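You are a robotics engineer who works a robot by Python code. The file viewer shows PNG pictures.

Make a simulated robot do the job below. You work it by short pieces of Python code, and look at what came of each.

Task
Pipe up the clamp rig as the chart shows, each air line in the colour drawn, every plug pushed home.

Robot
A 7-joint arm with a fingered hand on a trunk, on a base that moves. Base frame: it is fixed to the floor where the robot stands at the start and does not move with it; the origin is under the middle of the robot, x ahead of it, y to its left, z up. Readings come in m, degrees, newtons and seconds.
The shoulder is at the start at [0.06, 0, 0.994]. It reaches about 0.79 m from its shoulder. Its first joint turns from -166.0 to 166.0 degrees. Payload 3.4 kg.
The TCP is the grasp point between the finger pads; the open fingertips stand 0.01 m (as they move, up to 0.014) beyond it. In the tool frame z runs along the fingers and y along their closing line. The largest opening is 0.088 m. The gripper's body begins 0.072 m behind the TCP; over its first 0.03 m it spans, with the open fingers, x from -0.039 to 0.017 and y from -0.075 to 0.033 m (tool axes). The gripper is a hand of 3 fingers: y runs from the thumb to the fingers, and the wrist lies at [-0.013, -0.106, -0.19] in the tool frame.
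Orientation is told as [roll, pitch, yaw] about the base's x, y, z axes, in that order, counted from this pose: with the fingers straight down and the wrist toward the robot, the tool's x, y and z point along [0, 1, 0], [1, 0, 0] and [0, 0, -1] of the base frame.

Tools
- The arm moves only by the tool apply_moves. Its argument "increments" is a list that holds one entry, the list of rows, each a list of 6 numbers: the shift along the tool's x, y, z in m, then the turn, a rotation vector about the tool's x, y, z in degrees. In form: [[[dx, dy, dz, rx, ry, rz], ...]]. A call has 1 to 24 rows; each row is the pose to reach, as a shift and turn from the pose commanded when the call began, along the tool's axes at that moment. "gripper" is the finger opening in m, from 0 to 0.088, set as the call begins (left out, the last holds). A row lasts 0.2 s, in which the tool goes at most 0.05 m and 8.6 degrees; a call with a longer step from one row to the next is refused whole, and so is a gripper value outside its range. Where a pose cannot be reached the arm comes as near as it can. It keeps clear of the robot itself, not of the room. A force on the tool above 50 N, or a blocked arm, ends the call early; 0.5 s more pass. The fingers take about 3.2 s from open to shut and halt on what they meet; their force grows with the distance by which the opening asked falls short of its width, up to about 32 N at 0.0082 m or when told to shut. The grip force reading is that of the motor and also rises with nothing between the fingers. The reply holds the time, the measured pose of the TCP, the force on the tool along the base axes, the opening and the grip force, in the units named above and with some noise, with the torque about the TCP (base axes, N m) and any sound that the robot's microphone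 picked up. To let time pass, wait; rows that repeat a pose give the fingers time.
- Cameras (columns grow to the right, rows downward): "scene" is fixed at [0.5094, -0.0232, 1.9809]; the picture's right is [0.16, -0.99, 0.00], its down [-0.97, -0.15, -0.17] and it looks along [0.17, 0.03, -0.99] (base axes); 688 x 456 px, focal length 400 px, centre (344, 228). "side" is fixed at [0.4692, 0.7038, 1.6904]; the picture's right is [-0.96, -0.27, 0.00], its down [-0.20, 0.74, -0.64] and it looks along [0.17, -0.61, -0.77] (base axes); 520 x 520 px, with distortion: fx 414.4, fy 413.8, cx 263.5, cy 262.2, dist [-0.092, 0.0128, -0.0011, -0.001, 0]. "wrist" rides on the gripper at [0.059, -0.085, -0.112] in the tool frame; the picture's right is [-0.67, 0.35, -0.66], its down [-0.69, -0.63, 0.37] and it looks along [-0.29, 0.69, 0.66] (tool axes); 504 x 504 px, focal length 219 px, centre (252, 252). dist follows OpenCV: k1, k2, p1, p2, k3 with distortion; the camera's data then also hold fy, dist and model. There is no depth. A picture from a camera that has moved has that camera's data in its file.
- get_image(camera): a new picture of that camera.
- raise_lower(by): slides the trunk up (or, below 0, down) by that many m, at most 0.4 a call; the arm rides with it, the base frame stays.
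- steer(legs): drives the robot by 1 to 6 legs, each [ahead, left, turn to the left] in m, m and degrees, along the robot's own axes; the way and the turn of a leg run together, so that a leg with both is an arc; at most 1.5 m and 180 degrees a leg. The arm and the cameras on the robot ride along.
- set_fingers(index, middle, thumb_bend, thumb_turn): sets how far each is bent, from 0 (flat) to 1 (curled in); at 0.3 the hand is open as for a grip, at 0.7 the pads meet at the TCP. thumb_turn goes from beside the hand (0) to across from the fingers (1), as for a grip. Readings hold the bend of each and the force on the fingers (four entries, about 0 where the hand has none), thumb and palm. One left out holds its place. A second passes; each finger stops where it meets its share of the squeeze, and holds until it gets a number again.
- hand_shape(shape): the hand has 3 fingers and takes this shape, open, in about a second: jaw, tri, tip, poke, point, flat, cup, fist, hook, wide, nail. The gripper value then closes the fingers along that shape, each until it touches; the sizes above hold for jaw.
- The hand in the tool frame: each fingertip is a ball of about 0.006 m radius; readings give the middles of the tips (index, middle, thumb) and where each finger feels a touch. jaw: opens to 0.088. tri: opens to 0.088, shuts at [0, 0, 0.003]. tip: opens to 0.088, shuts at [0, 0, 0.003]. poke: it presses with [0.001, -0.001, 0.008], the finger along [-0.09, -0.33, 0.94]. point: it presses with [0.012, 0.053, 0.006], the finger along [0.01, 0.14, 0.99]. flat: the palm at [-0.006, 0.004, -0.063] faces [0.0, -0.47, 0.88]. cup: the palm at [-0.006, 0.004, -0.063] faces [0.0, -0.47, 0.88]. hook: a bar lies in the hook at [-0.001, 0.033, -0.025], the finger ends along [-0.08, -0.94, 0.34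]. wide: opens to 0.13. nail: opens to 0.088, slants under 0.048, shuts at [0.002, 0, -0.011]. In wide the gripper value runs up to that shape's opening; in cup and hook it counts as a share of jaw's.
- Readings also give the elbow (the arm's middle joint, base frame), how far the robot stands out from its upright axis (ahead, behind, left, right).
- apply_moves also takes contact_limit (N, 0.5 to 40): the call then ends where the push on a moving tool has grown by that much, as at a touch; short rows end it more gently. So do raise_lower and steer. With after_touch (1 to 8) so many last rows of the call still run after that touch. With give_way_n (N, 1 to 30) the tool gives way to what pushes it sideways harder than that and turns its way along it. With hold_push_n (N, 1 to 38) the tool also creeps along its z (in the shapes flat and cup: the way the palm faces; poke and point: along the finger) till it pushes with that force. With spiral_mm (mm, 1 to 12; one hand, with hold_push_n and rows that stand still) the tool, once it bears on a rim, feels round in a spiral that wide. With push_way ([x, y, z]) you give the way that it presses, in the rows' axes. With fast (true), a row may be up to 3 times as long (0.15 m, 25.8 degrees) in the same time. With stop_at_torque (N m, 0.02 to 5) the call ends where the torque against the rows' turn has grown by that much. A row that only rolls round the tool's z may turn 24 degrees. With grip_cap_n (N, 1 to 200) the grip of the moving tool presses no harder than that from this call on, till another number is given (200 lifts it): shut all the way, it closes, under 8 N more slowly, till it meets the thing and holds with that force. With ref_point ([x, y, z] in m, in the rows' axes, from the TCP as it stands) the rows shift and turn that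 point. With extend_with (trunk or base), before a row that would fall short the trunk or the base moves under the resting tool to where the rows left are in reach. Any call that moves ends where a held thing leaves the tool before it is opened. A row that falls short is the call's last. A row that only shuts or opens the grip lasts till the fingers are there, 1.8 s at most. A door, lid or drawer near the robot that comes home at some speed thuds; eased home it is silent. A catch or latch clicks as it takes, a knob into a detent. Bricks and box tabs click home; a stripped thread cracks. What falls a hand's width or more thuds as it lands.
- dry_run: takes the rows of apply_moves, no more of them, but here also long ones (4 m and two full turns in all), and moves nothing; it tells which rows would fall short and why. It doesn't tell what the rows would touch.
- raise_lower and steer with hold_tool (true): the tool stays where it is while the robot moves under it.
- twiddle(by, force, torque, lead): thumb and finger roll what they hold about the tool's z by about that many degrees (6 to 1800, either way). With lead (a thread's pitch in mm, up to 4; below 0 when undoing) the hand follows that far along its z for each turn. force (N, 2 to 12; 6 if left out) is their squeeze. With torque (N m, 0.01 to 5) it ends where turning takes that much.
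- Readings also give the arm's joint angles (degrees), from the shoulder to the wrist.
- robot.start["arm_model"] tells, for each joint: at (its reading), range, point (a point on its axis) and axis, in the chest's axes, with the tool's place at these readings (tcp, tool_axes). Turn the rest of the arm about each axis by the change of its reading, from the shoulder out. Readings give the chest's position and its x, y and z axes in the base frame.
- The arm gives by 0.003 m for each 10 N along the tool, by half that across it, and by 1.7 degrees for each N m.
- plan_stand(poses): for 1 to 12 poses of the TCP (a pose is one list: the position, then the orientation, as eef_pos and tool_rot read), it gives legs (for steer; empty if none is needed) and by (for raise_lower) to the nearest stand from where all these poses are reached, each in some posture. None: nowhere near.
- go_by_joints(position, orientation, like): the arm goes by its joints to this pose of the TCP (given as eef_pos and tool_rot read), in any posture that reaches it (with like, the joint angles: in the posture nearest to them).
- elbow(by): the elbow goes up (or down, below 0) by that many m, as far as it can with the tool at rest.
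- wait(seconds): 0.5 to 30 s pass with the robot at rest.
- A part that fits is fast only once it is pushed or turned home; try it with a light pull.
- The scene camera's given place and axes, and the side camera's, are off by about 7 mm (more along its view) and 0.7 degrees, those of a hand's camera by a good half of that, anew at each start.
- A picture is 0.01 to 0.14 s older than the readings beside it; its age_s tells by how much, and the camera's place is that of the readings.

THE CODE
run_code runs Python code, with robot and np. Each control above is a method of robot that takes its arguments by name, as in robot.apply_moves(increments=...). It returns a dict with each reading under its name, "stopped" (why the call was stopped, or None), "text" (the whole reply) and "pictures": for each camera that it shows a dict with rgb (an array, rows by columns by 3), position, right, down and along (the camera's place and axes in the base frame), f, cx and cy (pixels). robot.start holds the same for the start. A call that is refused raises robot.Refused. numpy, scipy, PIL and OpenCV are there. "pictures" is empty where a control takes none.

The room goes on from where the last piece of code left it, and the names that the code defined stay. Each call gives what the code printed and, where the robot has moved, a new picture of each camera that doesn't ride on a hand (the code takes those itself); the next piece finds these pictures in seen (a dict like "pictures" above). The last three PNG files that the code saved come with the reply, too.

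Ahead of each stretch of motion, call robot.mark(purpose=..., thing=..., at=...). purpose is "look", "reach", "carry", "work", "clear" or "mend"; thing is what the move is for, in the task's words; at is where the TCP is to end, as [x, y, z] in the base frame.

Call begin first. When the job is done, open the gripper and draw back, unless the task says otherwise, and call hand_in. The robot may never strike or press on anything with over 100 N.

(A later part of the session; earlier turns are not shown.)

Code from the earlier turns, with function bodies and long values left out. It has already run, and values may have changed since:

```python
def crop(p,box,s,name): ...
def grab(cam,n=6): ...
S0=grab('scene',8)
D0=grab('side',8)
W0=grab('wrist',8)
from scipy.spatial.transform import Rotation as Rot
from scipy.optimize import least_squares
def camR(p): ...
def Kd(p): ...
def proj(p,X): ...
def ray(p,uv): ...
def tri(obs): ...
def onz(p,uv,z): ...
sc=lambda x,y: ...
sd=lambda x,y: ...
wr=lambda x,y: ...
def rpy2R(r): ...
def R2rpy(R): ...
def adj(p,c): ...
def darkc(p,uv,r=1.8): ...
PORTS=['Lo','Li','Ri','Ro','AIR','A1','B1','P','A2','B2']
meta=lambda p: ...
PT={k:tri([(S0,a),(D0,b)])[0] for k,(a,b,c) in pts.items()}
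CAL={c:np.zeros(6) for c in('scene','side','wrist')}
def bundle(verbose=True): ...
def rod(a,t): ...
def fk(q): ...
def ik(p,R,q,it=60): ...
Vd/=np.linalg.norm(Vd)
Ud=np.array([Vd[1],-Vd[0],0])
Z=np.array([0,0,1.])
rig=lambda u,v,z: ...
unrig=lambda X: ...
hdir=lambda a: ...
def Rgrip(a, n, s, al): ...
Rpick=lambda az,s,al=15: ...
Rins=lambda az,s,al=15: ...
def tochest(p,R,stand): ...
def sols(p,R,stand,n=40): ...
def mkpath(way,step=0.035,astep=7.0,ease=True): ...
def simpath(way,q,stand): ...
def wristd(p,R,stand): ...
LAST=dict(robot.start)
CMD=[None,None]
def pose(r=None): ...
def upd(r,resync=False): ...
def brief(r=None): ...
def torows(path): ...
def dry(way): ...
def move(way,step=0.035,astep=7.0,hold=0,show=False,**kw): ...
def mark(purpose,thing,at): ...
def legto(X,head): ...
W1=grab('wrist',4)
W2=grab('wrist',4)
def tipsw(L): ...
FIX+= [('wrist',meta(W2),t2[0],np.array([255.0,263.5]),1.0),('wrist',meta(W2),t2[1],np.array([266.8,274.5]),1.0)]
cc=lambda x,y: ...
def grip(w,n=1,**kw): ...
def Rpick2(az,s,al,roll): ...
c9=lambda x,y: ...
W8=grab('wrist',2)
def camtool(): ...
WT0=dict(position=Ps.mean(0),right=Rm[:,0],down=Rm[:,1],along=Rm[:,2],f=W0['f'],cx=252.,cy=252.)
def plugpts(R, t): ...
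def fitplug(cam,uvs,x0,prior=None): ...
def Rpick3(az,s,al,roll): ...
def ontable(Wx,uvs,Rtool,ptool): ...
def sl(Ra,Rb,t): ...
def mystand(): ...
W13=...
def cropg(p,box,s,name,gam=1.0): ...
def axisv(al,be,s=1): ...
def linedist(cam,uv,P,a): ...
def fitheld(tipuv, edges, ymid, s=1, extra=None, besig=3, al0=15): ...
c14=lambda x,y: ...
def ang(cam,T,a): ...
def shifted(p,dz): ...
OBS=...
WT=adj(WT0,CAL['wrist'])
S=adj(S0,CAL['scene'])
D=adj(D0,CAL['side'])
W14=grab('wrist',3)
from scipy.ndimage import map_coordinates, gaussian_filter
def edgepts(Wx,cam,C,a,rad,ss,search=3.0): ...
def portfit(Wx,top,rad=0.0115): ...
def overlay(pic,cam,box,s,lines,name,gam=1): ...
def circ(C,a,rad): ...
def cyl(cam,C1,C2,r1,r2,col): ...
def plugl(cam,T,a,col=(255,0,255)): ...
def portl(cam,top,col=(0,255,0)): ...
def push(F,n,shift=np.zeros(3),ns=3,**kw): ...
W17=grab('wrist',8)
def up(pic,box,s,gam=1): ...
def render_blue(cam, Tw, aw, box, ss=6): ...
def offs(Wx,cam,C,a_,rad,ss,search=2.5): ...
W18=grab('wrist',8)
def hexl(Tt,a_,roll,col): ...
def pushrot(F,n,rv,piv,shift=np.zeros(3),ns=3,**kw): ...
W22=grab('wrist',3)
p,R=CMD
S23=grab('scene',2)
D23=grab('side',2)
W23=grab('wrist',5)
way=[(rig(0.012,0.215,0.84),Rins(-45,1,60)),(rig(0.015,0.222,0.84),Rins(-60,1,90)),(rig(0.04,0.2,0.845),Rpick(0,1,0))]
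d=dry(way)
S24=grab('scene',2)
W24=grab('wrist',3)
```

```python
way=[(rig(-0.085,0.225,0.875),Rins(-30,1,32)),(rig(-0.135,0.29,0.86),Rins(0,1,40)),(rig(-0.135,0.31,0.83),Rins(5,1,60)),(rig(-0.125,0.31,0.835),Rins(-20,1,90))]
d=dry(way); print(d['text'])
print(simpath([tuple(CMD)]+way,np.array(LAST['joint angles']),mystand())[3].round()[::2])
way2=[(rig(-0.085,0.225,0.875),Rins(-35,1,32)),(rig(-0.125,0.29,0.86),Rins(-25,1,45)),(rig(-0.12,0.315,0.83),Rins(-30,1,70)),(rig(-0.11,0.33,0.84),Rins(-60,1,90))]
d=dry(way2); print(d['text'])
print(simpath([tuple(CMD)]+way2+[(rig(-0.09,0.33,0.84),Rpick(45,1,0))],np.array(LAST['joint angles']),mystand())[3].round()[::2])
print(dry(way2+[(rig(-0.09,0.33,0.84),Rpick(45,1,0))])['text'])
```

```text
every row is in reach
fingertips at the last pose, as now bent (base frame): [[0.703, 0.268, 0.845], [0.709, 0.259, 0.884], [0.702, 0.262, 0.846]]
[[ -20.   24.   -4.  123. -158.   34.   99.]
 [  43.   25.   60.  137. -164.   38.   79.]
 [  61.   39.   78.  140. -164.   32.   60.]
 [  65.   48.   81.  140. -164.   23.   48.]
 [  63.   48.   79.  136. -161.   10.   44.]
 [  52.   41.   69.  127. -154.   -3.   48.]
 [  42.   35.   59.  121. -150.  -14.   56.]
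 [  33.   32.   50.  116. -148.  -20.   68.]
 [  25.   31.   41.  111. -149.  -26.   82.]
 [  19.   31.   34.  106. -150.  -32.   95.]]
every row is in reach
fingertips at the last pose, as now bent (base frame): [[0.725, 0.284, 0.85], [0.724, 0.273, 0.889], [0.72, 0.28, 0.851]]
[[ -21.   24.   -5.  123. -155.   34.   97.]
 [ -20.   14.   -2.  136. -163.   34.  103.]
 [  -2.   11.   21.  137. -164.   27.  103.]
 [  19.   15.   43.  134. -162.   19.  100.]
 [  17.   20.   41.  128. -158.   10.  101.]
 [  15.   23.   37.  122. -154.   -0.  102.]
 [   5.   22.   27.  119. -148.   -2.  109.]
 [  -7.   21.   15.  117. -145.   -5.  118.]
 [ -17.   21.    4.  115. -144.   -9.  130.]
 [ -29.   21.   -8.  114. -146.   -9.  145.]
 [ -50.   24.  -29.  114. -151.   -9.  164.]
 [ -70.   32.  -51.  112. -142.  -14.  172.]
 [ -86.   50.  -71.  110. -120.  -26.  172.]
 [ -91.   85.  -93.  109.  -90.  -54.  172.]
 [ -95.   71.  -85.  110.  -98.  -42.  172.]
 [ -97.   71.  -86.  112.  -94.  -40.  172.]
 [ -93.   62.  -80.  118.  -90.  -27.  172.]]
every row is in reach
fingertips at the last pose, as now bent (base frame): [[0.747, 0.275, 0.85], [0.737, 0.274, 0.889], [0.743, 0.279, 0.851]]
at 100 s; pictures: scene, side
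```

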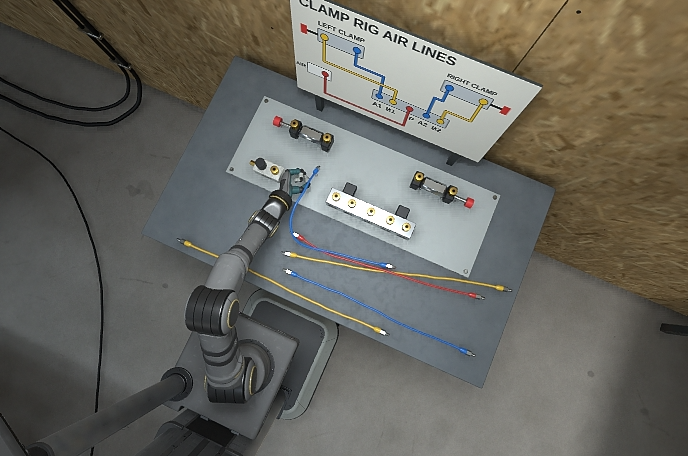

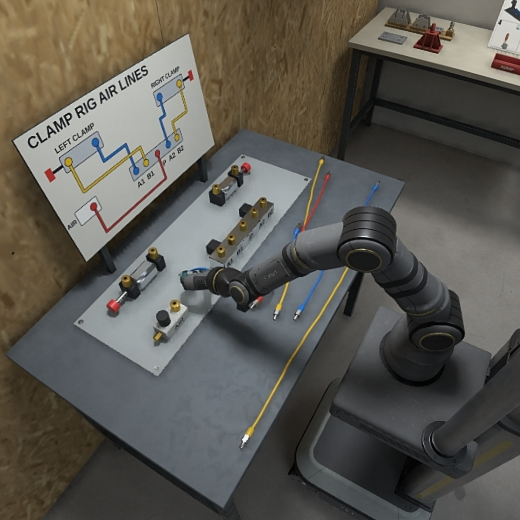

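```python
way=[(rig(-0.085,0.225,0.872),Rins(-40,1,32)),(rig(-0.125,0.30,0.855),Rins(-35,1,40)),(rig(-0.125,0.36,0.83),Rins(-45,1,55)),(rig(-0.11,0.40,0.835),Rins(-90,1,90))]
d=dry(way); print(d['text'])
print(simpath([tuple(CMD)]+way,np.array(LAST['joint angles']),mystand())[3].round()[::2])
mark('mend','blue air line, first plug',way[-1][0])
r=move(way,step=0.02,astep=6)
S24=grab('scene',2); W24=grab('wrist',3)
crop(S24,(205,120,405,290),6,'a.png'); cropg(W24,(0,0,504,504),2.3,'c.png',.8)
```

```text
every row is in reach
fingertips at the last pose, as now bent (base frame): [[0.745, 0.351, 0.845], [0.738, 0.342, 0.884], [0.738, 0.35, 0.846]]
[[ -22.   24.   -6.  123. -152.   34.   96.]
 [ -25.   15.   -3.  135. -150.   36.   96.]
 [ -31.   15.    2.  134. -140.   32.   94.]
 [ -36.   21.    2.  125. -121.   28.   88.]
 [ -37.   24.    2.  118. -104.   25.   81.]
 [ -37.   25.    3.  114.  -92.   25.   79.]
 [ -36.   27.    4.  110.  -82.   27.   79.]
 [ -34.   28.    6.  107.  -73.   28.   80.]
 [ -32.   29.    7.  105.  -66.   29.   82.]
 [ -30.   29.    8.  103.  -59.   30.   84.]]
t 107.5 stop None rig [-0.1112  0.3998  0.8351] rot [-0.2, -0.1, -14.8] F [-0.2, -0.4, -0.6] w 0.0 gf 3.2 ff [0.0, 0.1, 0.0, 0.0, 0.0, 0.0] q [-30.1, 28.8, 8.6, 103.2, -58.6, 29.9, 84.2]
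   off cmd [-0.0012  0.0001  0.0001] [-0.2189 -0.0458 -0.125 ]
at 108 s; pictures: scene, side, a.png, c.png
```

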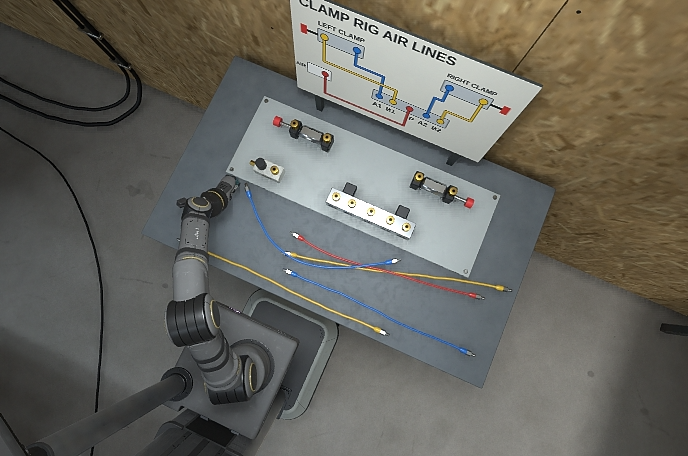

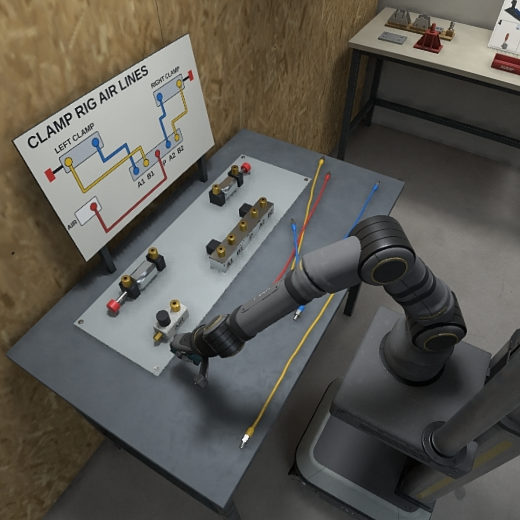

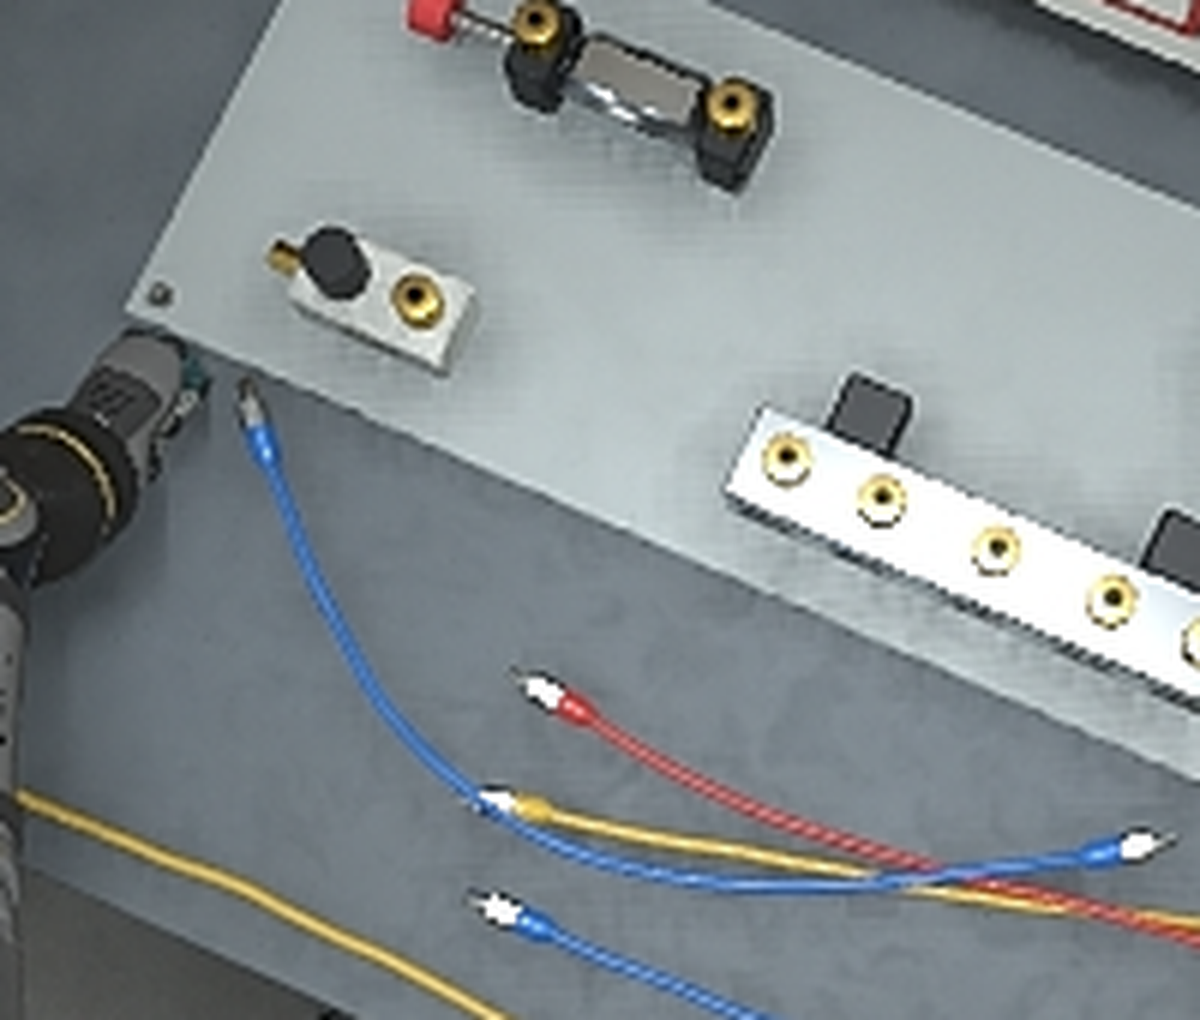

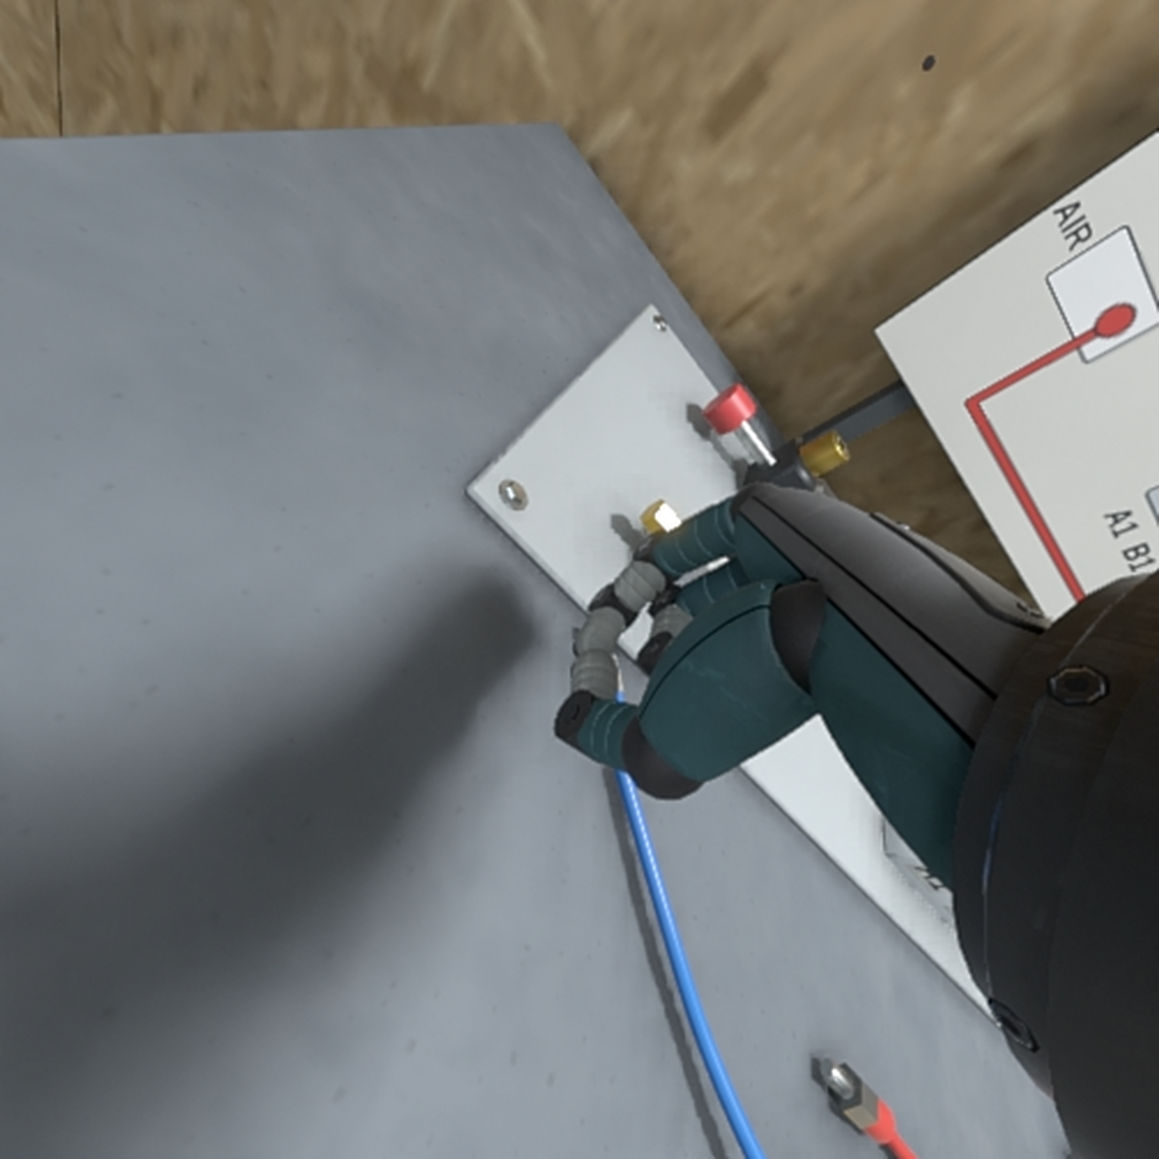

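```python
L24=dict(LAST)
def topedge(Wx,cam,C,rad,search=6):
    v=C-cam['position']; v[2]=0; v/=np.linalg.norm(v); n=np.cross(Z,v); out=[]; im=Wx['f32']
    sgn=-1 if cam['position'][2]<C[2] else 1
    for th in(-.9,-.7,.7,.9):
        E=C+(rad-.0004)*(sgn*v*np.cos(th)+n*np.sin(th)); q=proj(cam,[E,E+.001*Z]); m=q[1]-q[0]; m/=np.linalg.norm(m)
        k=np.arange(-search,search,.1); xy=q[0]+k[:,None]*m
        prof=np.stack([map_coordinates(im[...,ch],[xy[:,1]-.5,xy[:,0]-.5],order=3) for ch in range(2)],1).sum(1); g=-np.gradient(prof); out.append((q[0]+k[g.argmax()]*m,sgn))
    return out
SIL=[] # (picid, port, kind, uv)
PICS={}
def addsil(name,Wx,ports,tops=()):
    PICS[name]=meta(Wx); cam=adj(Wx,CAL['wrist'])
    for k in ports:
        C0=PT[k]+DZ*Z; C=portfit(Wx,C0,.0114)[3]
        if not np.isfinite(C).all() or np.linalg.norm(C-C0)>.012: print('skip',name,k); continue
        for uv,sg,g in edgepts(Wx,cam,C,Z,.0114,np.linspace(-.016,-.003,4),1.5): SIL.append((name,k,0,uv))
        if k in tops:
            for uv,sg in topedge(Wx,cam,C,.0114,4): SIL.append((name,k,sg,uv))
DZ=.0035
addsil('13',W13,['Li','Lo'],['Li','Lo']); addsil('14',W14,['Li','Lo'],['Li','Lo']); addsil('17',W17,['Li','Lo'],['Lo']); addsil('18',W18,['Li','Lo'],['Lo']); addsil('22',W22,['Li','Lo'],['Lo']); addsil('23',W23,['A1','AIR','Lo'],['A1','AIR','Lo'])
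PO=[]
for cn,p_,k,uv,s_ in OBS:
    nm=cn
    if cn=='wrist':
        for nm,Wx in(('0',W0),('1',W1),('2',W2),('8',W8),('13',W13)):
            if np.linalg.norm(Wx['position']-p_['position'])<.004: PICS[nm]=meta(Wx); break
        if nm=='13' and k in PORTS: continue
    PO.append((nm,k,uv,s_))
PICS['24']=meta(W24)
for k,uv in{'s1':(512,494),'s2':(660,323),'Lo':(840,448),'ch1':(874,331)}.items(): PO.append(('24',k,np.array(uv)/2.3,.6))
RAD=.0114; POFF={}
def bundle2():
    global RAD,WT,S,D
    oth=[n for n in PT if n not in PORTS]; pics=list(PICS); cams=list(CAL)
    x0=np.concatenate([CAL[c] for c in cams]+[[unrig(PT['P'])[0],unrig(PT['Ri'])[0],0,PT['P'][2],PT['Ri'][2],RAD],[unrig(PT[k])[1] for k in PORTS]]+[PT[n] for n in oth]+[POFF.get(n,np.zeros(6)) for n in pics])
    def un(x):
        C={c:x[6*i:6*i+6] for i,c in enumerate(cams)}; u0,u1,sl_,z0,z1,rad=x[18:24]; X={}
        for i,k in enumerate(PORTS):
            b=k in('Lo','Li','Ri','Ro'); X[k]=rig((u1 if b else u0)+sl_*x[24+i],x[24+i],z1 if b else z0)
        for i,n in enumerate(oth): X[n]=x[34+3*i:37+3*i]
        o=34+3*len(oth); return C,X,rad,{n:x[o+6*i:o+6*i+6] for i,n in enumerate(pics)}
    grp={}; 
    for nm,k,uv,s_ in PO: grp.setdefault(nm,[]).append((k,uv,s_))
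    sg_={}
    for nm,k,kind,uv in SIL: sg_.setdefault(nm,[]).append((k,kind,uv))
    def f(x):
        C,X,rad,Pf=un(x); cam={'scene':adj(meta(S0),C['scene']),'side':adj(meta(D0),C['side'])}
        for n in pics: cam[n]=adj(PICS[n],C['wrist']+Pf[n])
        r=[]
        for nm,L in grp.items(): r.append(((proj(cam[nm],np.array([X[k] for k,_,_ in L]))-np.array([u for _,u,_ in L]))/np.array([[s_] for _,_,s_ in L])).ravel())
        for nm,L in sg_.items():
            c=cam[nm]; uv=np.array([u for _,_,u in L]); v=np.c_[(uv-252)/c['f'],np.ones(len(L))]@camR(c).T; dX=np.array([X[k] for k,_,_ in L])-c['position']; kind=np.array([k for _,k,_ in L])
            h=np.linalg.norm(v[:,:2],axis=1); v=v/h[:,None]; al=(v[:,:2]*dX[:,:2]).sum(1); lat=np.abs(v[:,0]*dX[:,1]-v[:,1]*dX[:,0])
            tt=al+kind*np.sqrt(np.clip((rad-.0004)**2-lat**2,0,None))
            r.append(np.where(kind==0,(lat-rad)/al*219/.3,(v[:,2]*tt-dX[:,2])/al*219/.7))
        for cn,p_,Y,uv,s_ in FIX: r.append((proj(adj(p_,C[cn]+Pf['2']),Y)[0]-uv)/1.5)
        for c in cams: r.append(C[c]/((.55 if c=='wrist' else 1)*np.array([.005,.005,.009,.008,.008,.008])))
        for n in pics: r.append(Pf[n]/np.array([.0008]*3+[.002]*3))
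        z=np.array([X[n][2] for n in oth if n[-2:] in('_L','_R')]); r.append((z-z.mean())/.0004); r.append([(z.mean()-.807)/.001])
        z=np.array([X[n][2] for n in('s1','s2','s3','s4')]); r.append((z-z.mean())/.0003)
        return np.concatenate(r)
    s_=least_squares(f,x0,loss='soft_l1',f_scale=1.5,x_scale=.01,max_nfev=25); C,X,RAD,Pf=un(s_.x); CAL.update(C); PT.update(X); POFF.update(Pf)
    sd_=np.sqrt(np.diag(np.linalg.inv(s_.jac.T@s_.jac)))
    print('rms',np.sqrt(np.mean(s_.fun**2)),'rad',RAD,'sd wrist',sd_[12:15],'sd rig',sd_[18:26])
    for c in cams: print(c,CAL[c][:3],np.degrees(CAL[c][3:]))
    WT=adj(WT0,CAL['wrist']); S=adj(meta(S0),CAL['scene']);D=adj(meta(D0),CAL['side'])
    for k in PORTS+['s1','bl2_L']: print(k,unrig(PT[k]))
bundle2(); DZ=0
for n in POFF: print(n,POFF[n][:3]*1000,np.degrees(POFF[n][3:]))
```

```text
skip 23 A1
rms 0.8157545637878387 rad 0.011355144742726185 sd wrist [0.0008 0.001  0.0015] sd rig [0.0016 0.0016 0.0022 0.0008 0.0008 0.0001 0.0008 0.0008]
scene [-0.001   0.0038 -0.0054] [-0.5109 -0.0467 -0.299 ]
side [-0.0003  0.0034  0.0073] [-0.1503 -0.1893  0.2474]
wrist [-0.0028 -0.0021 -0.0037] [-0.3374 -0.2323 -0.0752]
Lo [0.1441 0.3141 0.8725]
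Li [0.1438 0.2087 0.8725]
Ri [ 0.143  -0.0842  0.8725]
Ro [ 0.1427 -0.1902  0.8725]
AIR [-0.0055  0.3089  0.867 ]
A1 [-0.0061  0.1121  0.867 ]
B1 [-0.0062  0.0622  0.867 ]
P [-0.0064  0.0023  0.867 ]
A2 [-0.0066 -0.0582  0.867 ]
B2 [-0.0067 -0.1078  0.867 ]
s1 [-0.0452  0.4463  0.8069]
bl2_L [-0.2582  0.1362  0.8093]
13 [ 0.5352 -0.4402  0.277 ] [-0.0321 -0.0086  0.0142]
14 [ 0.1641  0.2296 -0.0369] [-0.0104  0.0012  0.0541]
17 [ 0.0144 -0.4583 -0.4767] [0.0532 0.0214 0.0146]
18 [-0.18    0.1432  0.1287] [0.0371 0.0322 0.0096]
22 [-0.8135  0.1686  0.152 ] [ 0.0058 -0.0235  0.0128]
23 [-0.3979  0.1341 -0.3583] [-0.0681  0.0156 -0.005 ]
0 [-0.2386  0.2458 -0.2006] [ 0.0016 -0.1167 -0.056 ]
1 [-0.2186  0.1231  0.2539] [-0.0957 -0.0285 -0.1119]
2 [ 1.3057  0.2164 -0.2084] [-0.0007  0.1065 -0.0293]
8 [-0.1718 -0.1403  0.0648] [ 0.0247 -0.0107  0.1385]
24 [ 0.1036 -0.4509  0.2853] [ 0.0187 -0.0344 -0.0464]
at 108 s; pictures: none, as the robot has not moved
```

```python
CALW_F=np.array([-0.0009,-0.0006,-0.0005,*np.radians([-0.146,-0.234,-0.37])]); WT=adj(WT0,CALW_F)
CP=np.array([0.0025,-0.002,-0.0082])
def plug_from_scene(uv_hex,uv_hose,uv_sleeve,z=.807):
    h,b,s_=[onz(S,u,z) for u in(uv_hex,uv_hose,uv_sleeve)]; d=unrig(h)-unrig(b); az=np.degrees(np.arctan2(d[1],d[0])); sh=(h+.007*hdir(az)+s_+.022*hdir(az))/2
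    print('shoulder',unrig(sh),'az',az); return sh,az
c6=lambda x,y:(205+x/6,120+y/6)
sh,az=plug_from_scene(c6(251,410),c6(272,475),c6(262,443))
Rg=Rpick(az,1,0); G=sh-.019*hdir(az)-Rg@CP
CMD[:]=pose()
way=[(G+0.022*Z,Rg)]; print(dry(way+[(G,Rg)])['text'])
mark('reach','blue air line, first plug',G)
r=move(way,gripper=0.028)
W25=grab('wrist',3); crop(W25,(170,230,300,360),9,'a.png')
```

```text
shoulder [-0.0773  0.3802  0.807 ] az 43.35340977564391
every row is in reach
fingertips at the last pose, as now bent (base frame): [[0.758, 0.307, 0.81], [0.745, 0.308, 0.844], [0.751, 0.313, 0.811]]
t 109.6 stop None rig [-0.0913  0.3645  0.8199] rot [-0.1, 0.3, -61.1] F [-0.2, 0.1, -0.2] w 0.0288 gf 0.0 ff [0.0, 0.0, 0.0, 0.0, 0.1, 0.1] q [-36.7, 41.8, 2.3, 84.1, -45.6, 59.8, 110.6]
   off cmd [ 0.0004  0.0005 -0.0009] [0.2148 0.2321 0.2221]
at 110 s; pictures: scene, side, a.png
```

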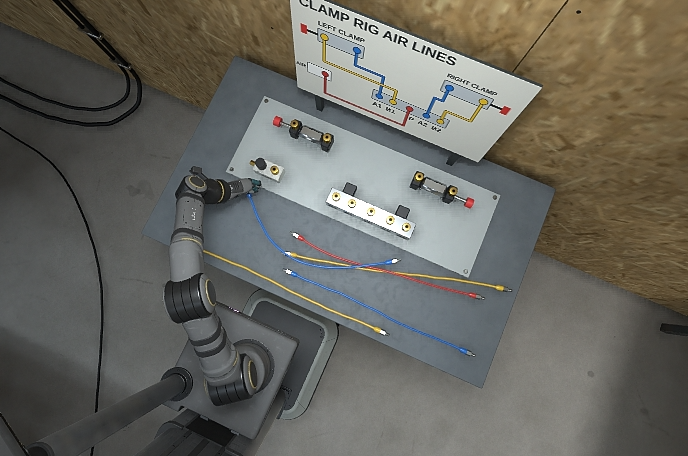

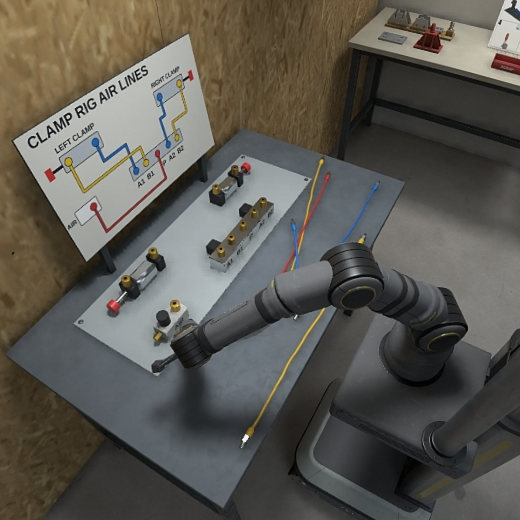

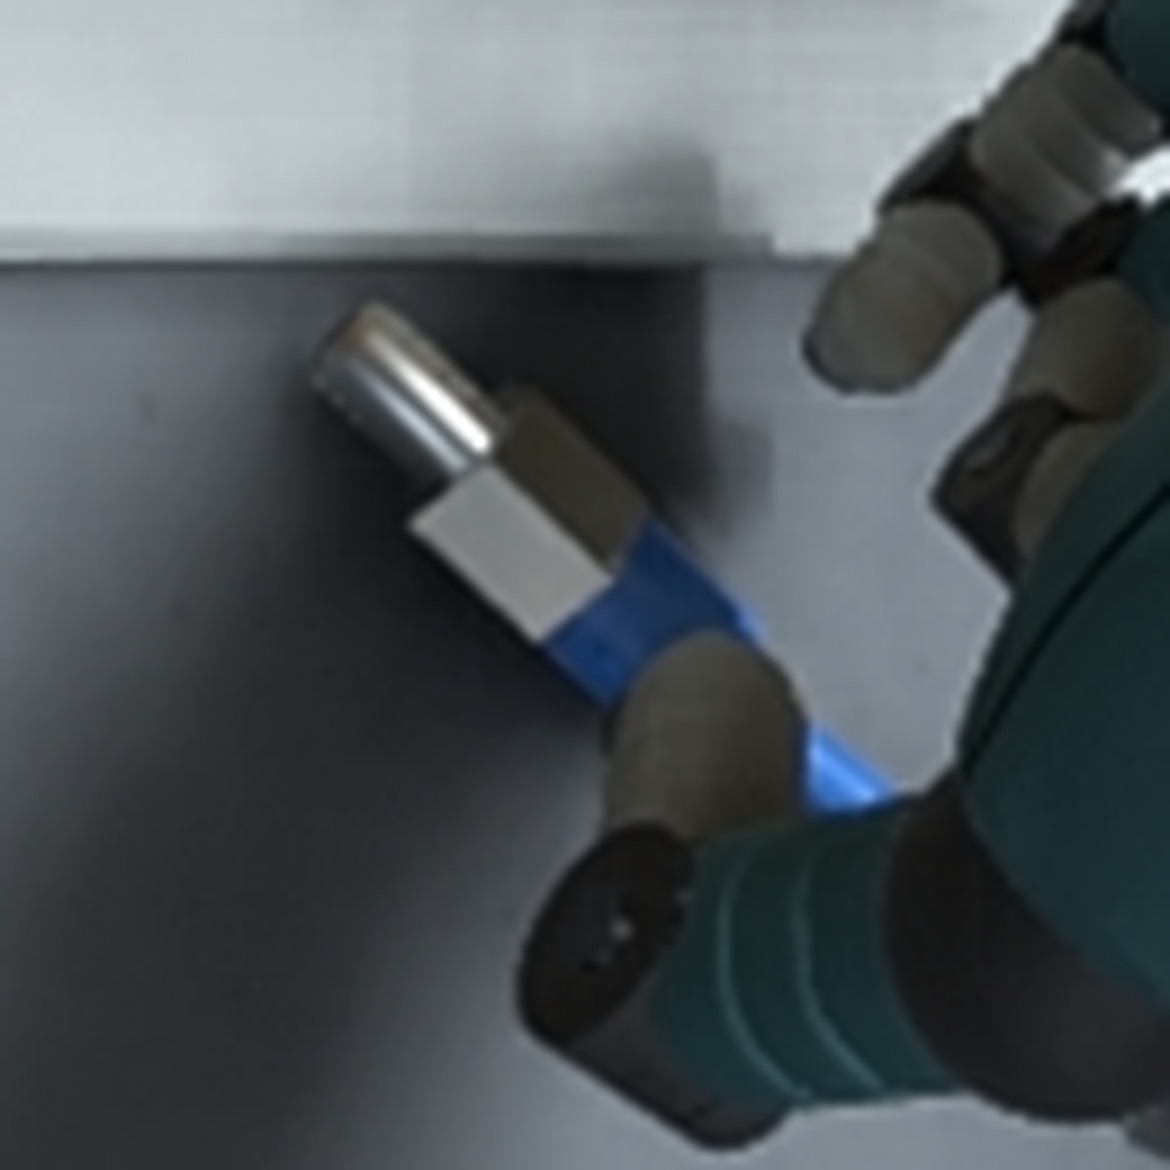

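```python
def wcam(Wx): return adj(Wx,CALW_F)
def ontable(Wx,uvs,z=.807):
    ptool,Rtool=pose(); cam=wcam(Wx); a_=Rtool[:,0]*[1,1,0]; a_/=np.linalg.norm(a_); Rp=np.stack([a_,np.cross(-Z,a_),-Z],1)
    R,t=fitplug(cam,uvs,np.r_[ptool+0.02*a_,Rot.from_matrix(Rp).as_rotvec()],lambda R,t:np.array([(t[2]-z)/.0003,R[2,0]/.01]))
    az=np.degrees(np.arctan2(R[:,0]@Vd,R[:,0]@Ud)); print('rig',unrig(t),'az',az); return t,az
def pose_w(Wx):
    p,R=pose(); return (p+Wx['position']-R@WT0['position'])/2
sh,az=ontable(W25,[c9(405,524),c9(490,457),c9(528,386),c9(535,646),c9(614,578),c9(656,511),c9(337,328)])
Rg=Rpick(az,1,0); G=sh-.019*hdir(az)-Rg@CP; G[2]=0.7980
CMD[0]=pose_w(W25)
r=move([(G+.008*Z,Rg),(G,Rg)],step=0.007)
W26=grab('wrist',2); crop(W26,(170,230,300,360),9,'a.png'); print(unrig(pose_w(W26)))
r=grip(0.0,3,grip_cap_n=14)
W27=grab('wrist',2); crop(W27,(170,230,300,360),9,'b.png')
```

```text
shoulder [0.7676 0.3153 0.807 ] axis [ 0.8966  0.4428 -0.0049] eul [-175.6668    0.2812   26.2847] rms 0.9653662154138933
rig [-0.0778  0.3744  0.807 ] az 40.9599107548384
t 111.2 stop None rig [-0.0934  0.3584  0.798 ] rot [-0.2, 0.1, -63.6] F [0.0, -0.3, 0.3] w 0.0288 gf 0.0 ff [0.1, 0.0, 0.0, 0.0, 0.0, 0.0] q [-37.1, 44.4, 1.3, 84.2, -45.6, 58.9, 114.0]
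   off cmd [-0.0007 -0.0002  0.    ] [0.0009 0.2236 0.1155]
[-0.0933  0.3587  0.7981]
t 113.1 stop None rig [-0.0921  0.3577  0.7999] rot [-0.1, 0.1, -63.6] F [-0.4, 0.7, 3.2] w 0.0075 gf 14.0 ff [13.4, 0.0, 0.0, 0.0, 13.6, 0.1] q [-37.0, 44.3, 1.3, 84.2, -45.6, 59.0, 113.8]
  tips [[0.0073, 0.0073, -0.0098], [-0.0069, -0.0032, -0.0464], [0.0019, -0.0136, -0.0102]] touch [[0.0067, 0.0038, -0.0081], None, [0.0051, -0.0101, -0.0071]]
at 113 s; pictures: scene, side, a.png, b.png
```

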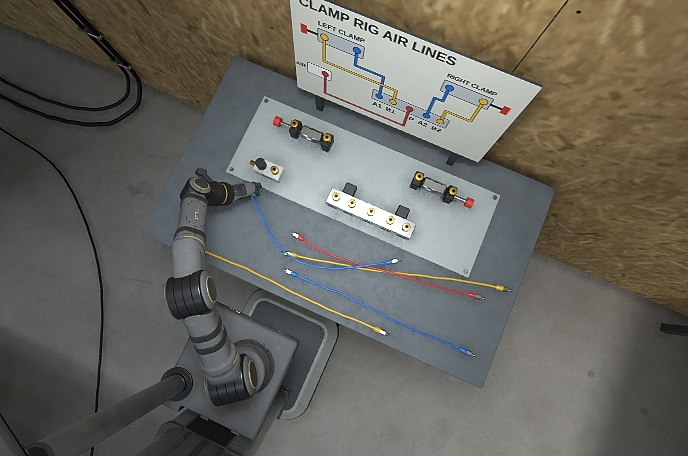

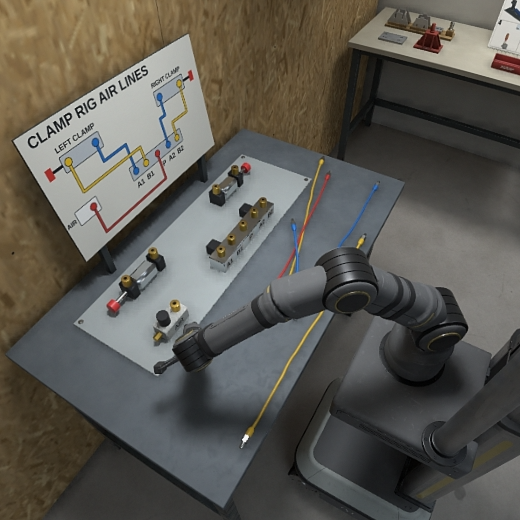

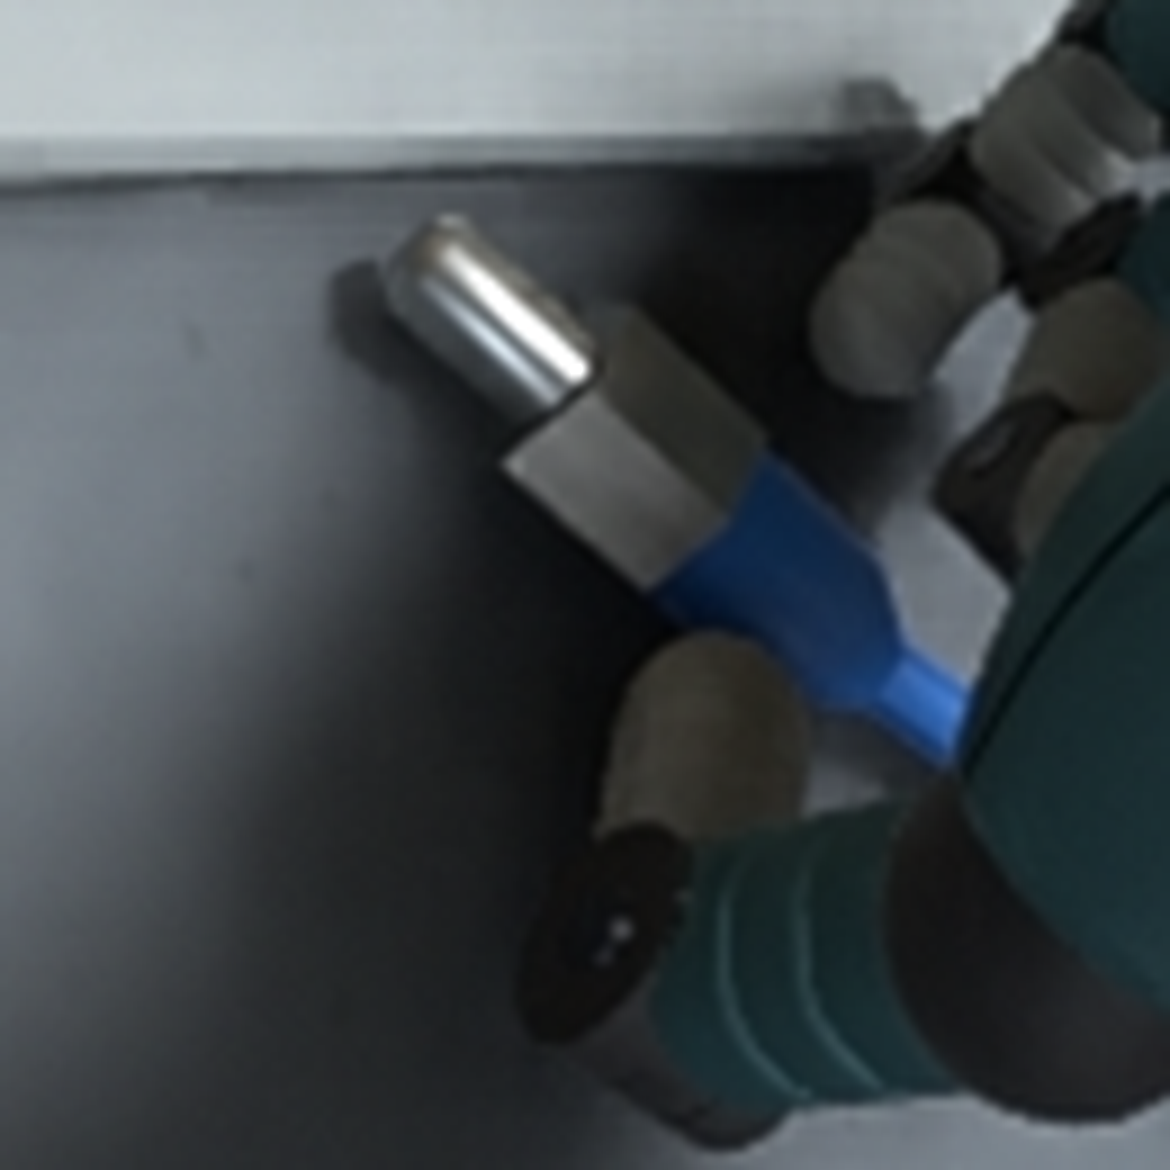

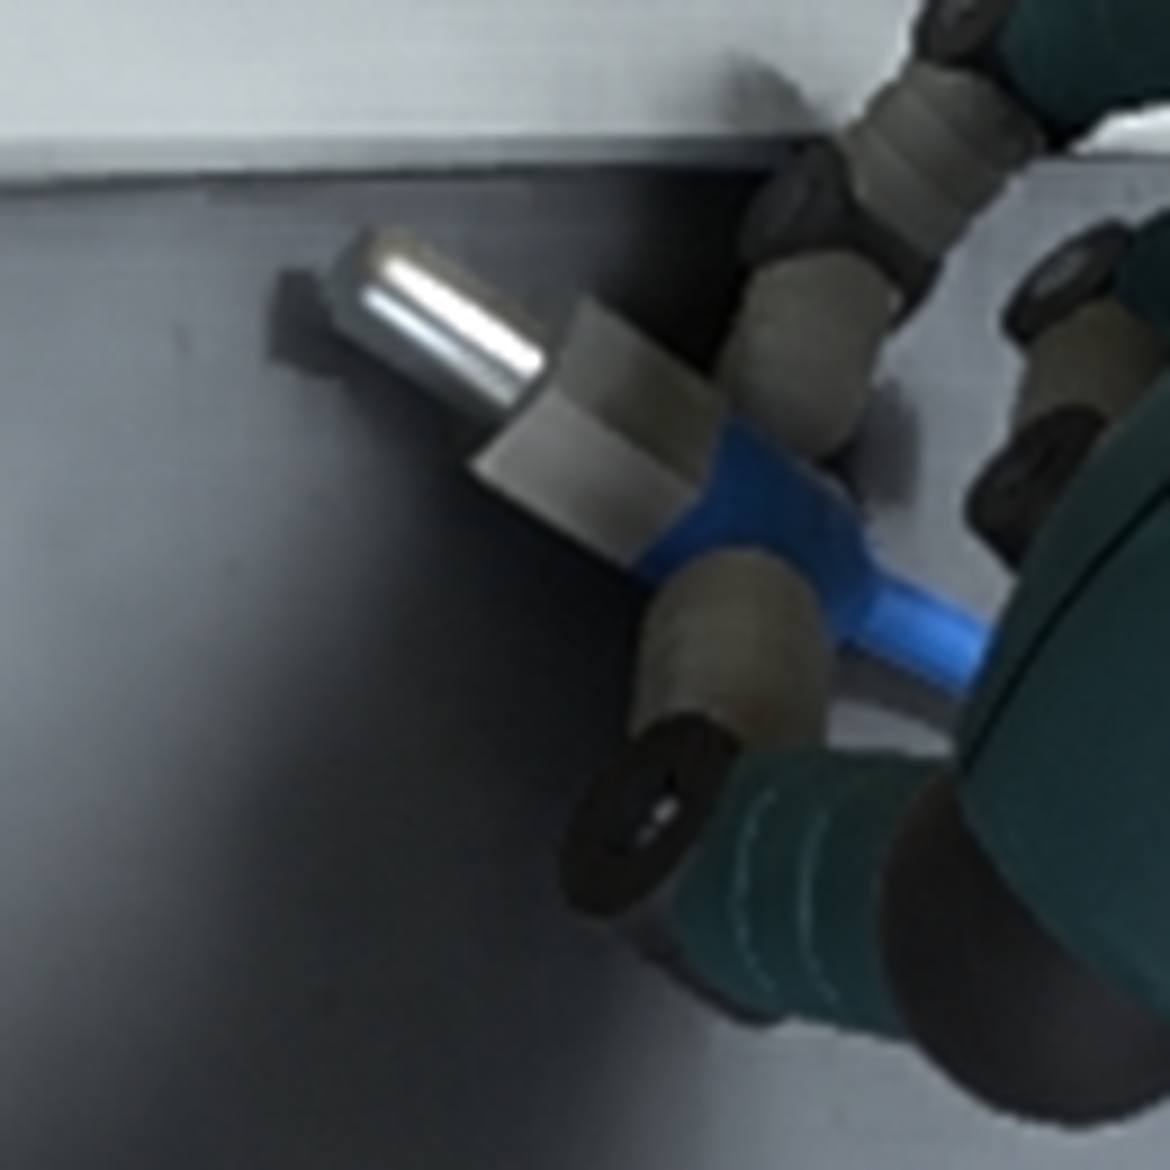

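```python
p,R=CMD
mark('carry','blue air line, first plug',PT['Li']+0.04*Z)
r=move([(p+0.012*Z,R)],step=0.005); print(r['fingertips'],r.get('touch'))
W28=grab('wrist',2); crop(W28,(170,230,300,360),9,'a.png')
```

```text
t 114.3 stop None rig [-0.0925  0.3592  0.81  ] rot [-0.2, 0.1, -63.6] F [-0.4, -0.3, -0.4] w 0.0067 gf 13.8 ff [12.5, 0.1, 0.0, 0.1, 12.9, 0.0] q [-36.9, 43.1, 1.5, 84.1, -45.1, 59.9, 112.7]
   off cmd [0.0003 0.0004 0.    ] [0.0009 0.2236 0.1155]
[[0.0073, 0.0073, -0.0098], [-0.0072, -0.002, -0.049], [0.0033, -0.0138, -0.0108]] [[0.0066, 0.0035, -0.0077], None, [0.0062, -0.0098, -0.0068]]
at 114 s; pictures: scene, side, a.png
```

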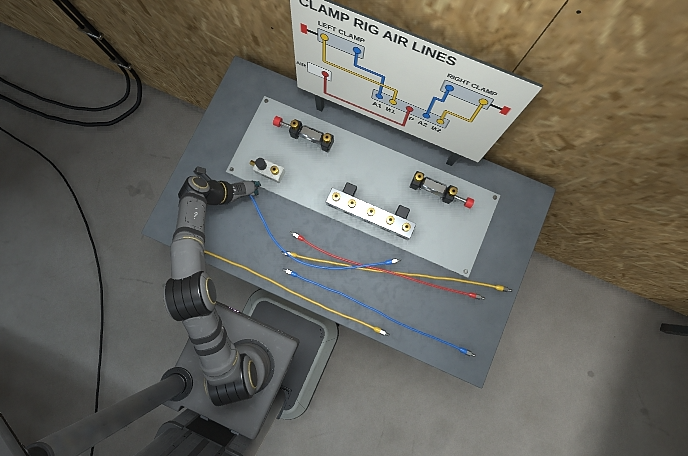

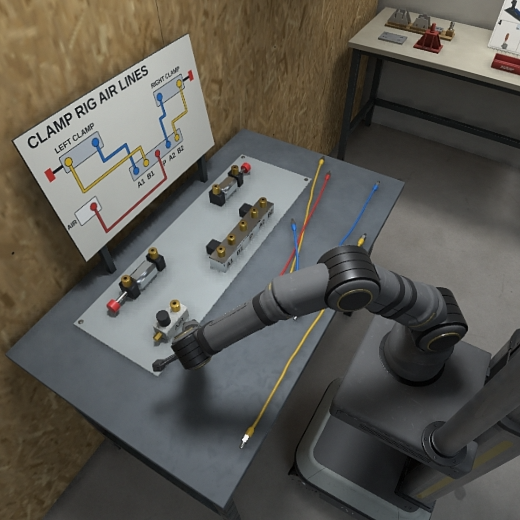

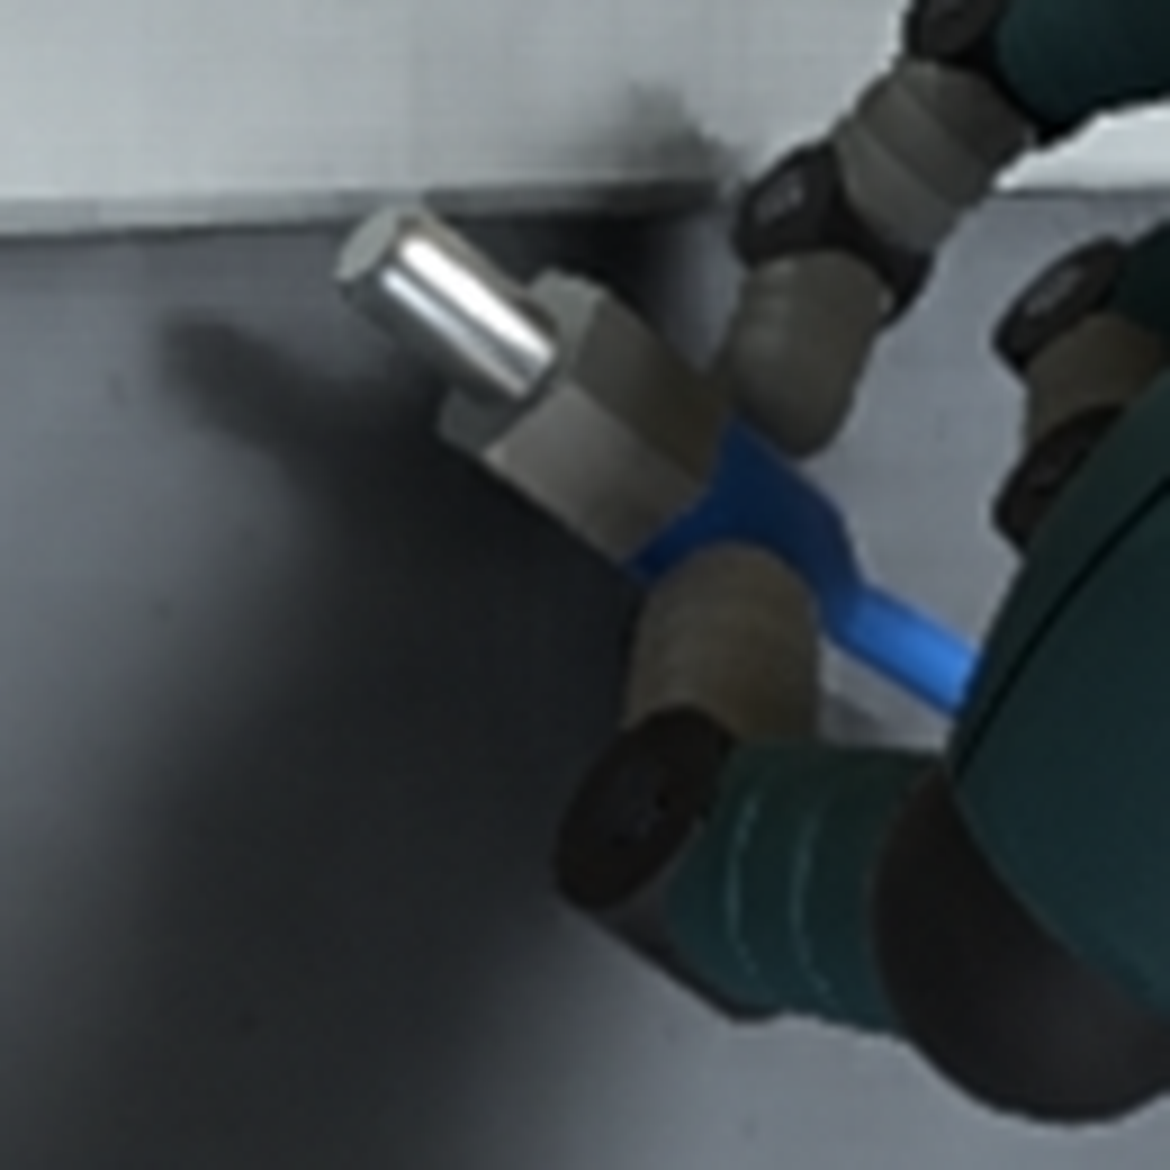

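```python
p,R=CMD
mark('mend','blue air line, first plug',p)
r=move([(p-0.010*Z,R)],step=0.005)
r=grip(0.028,1)
r=move([(p+0.016*Z,Rpick(37,1,4))],step=0.012)
r=upd(robot.hand_shape(shape='jaw')); brief()
W29=grab('wrist',2); crop(W29,(170,230,300,360),9,'a.png')
```

```text
t 115.6 stop None rig [-0.0934  0.3584  0.8006] rot [-0.1, 0.1, -63.6] F [-1.2, -0.2, 0.4] w 0.0068 gf 14.1 ff [12.1, 0.1, 0.0, 0.0, 13.9, 0.0] q [-37.2, 44.0, 1.2, 84.4, -45.5, 58.9, 113.7]
   off cmd [-0.0007 -0.0002  0.0006] [0.0452 0.134  0.1154]
t 116.9 stop None rig [-0.0934  0.3584  0.8001] rot [-0.2, 0.1, -63.6] F [0.3, -0.5, -0.3] w 0.0272 gf 0.1 ff [0.1, 0.1, 0.1, 0.0, 0.1, 0.0] q [-37.2, 44.1, 1.2, 84.3, -45.4, 59.0, 113.7]
  tips [[0.0016, 0.0204, -0.0093], [-0.0065, -0.0028, -0.0407], [0.0018, -0.0207, -0.0104]] touch None
t 118.4 stop None rig [-0.0926  0.3585  0.8261] rot [4.2, 0.2, -67.4] F [-1.0, -0.6, -0.6] w 0.0274 gf 0.1 ff [0.0, 0.0, 0.1, 0.1, 0.0, 0.0] q [-37.8, 39.8, 0.4, 86.4, -44.5, 59.3, 117.7]
   off cmd [ 0.0001 -0.0003  0.0001] [ 0.2612 -0.1084  0.2749]
t 119.3 stop None rig [-0.0925  0.3586  0.8262] rot [4.2, 0.2, -67.4] F [-0.7, -0.3, 0.1] w 0.0779 gf 0.0 ff [0.1, 0.1, 0.0, 0.1, 0.0, 0.1] q [-37.8, 39.8, 0.4, 86.4, -44.5, 59.3, 117.7]
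at 119 s; pictures: scene, side, a.png
```

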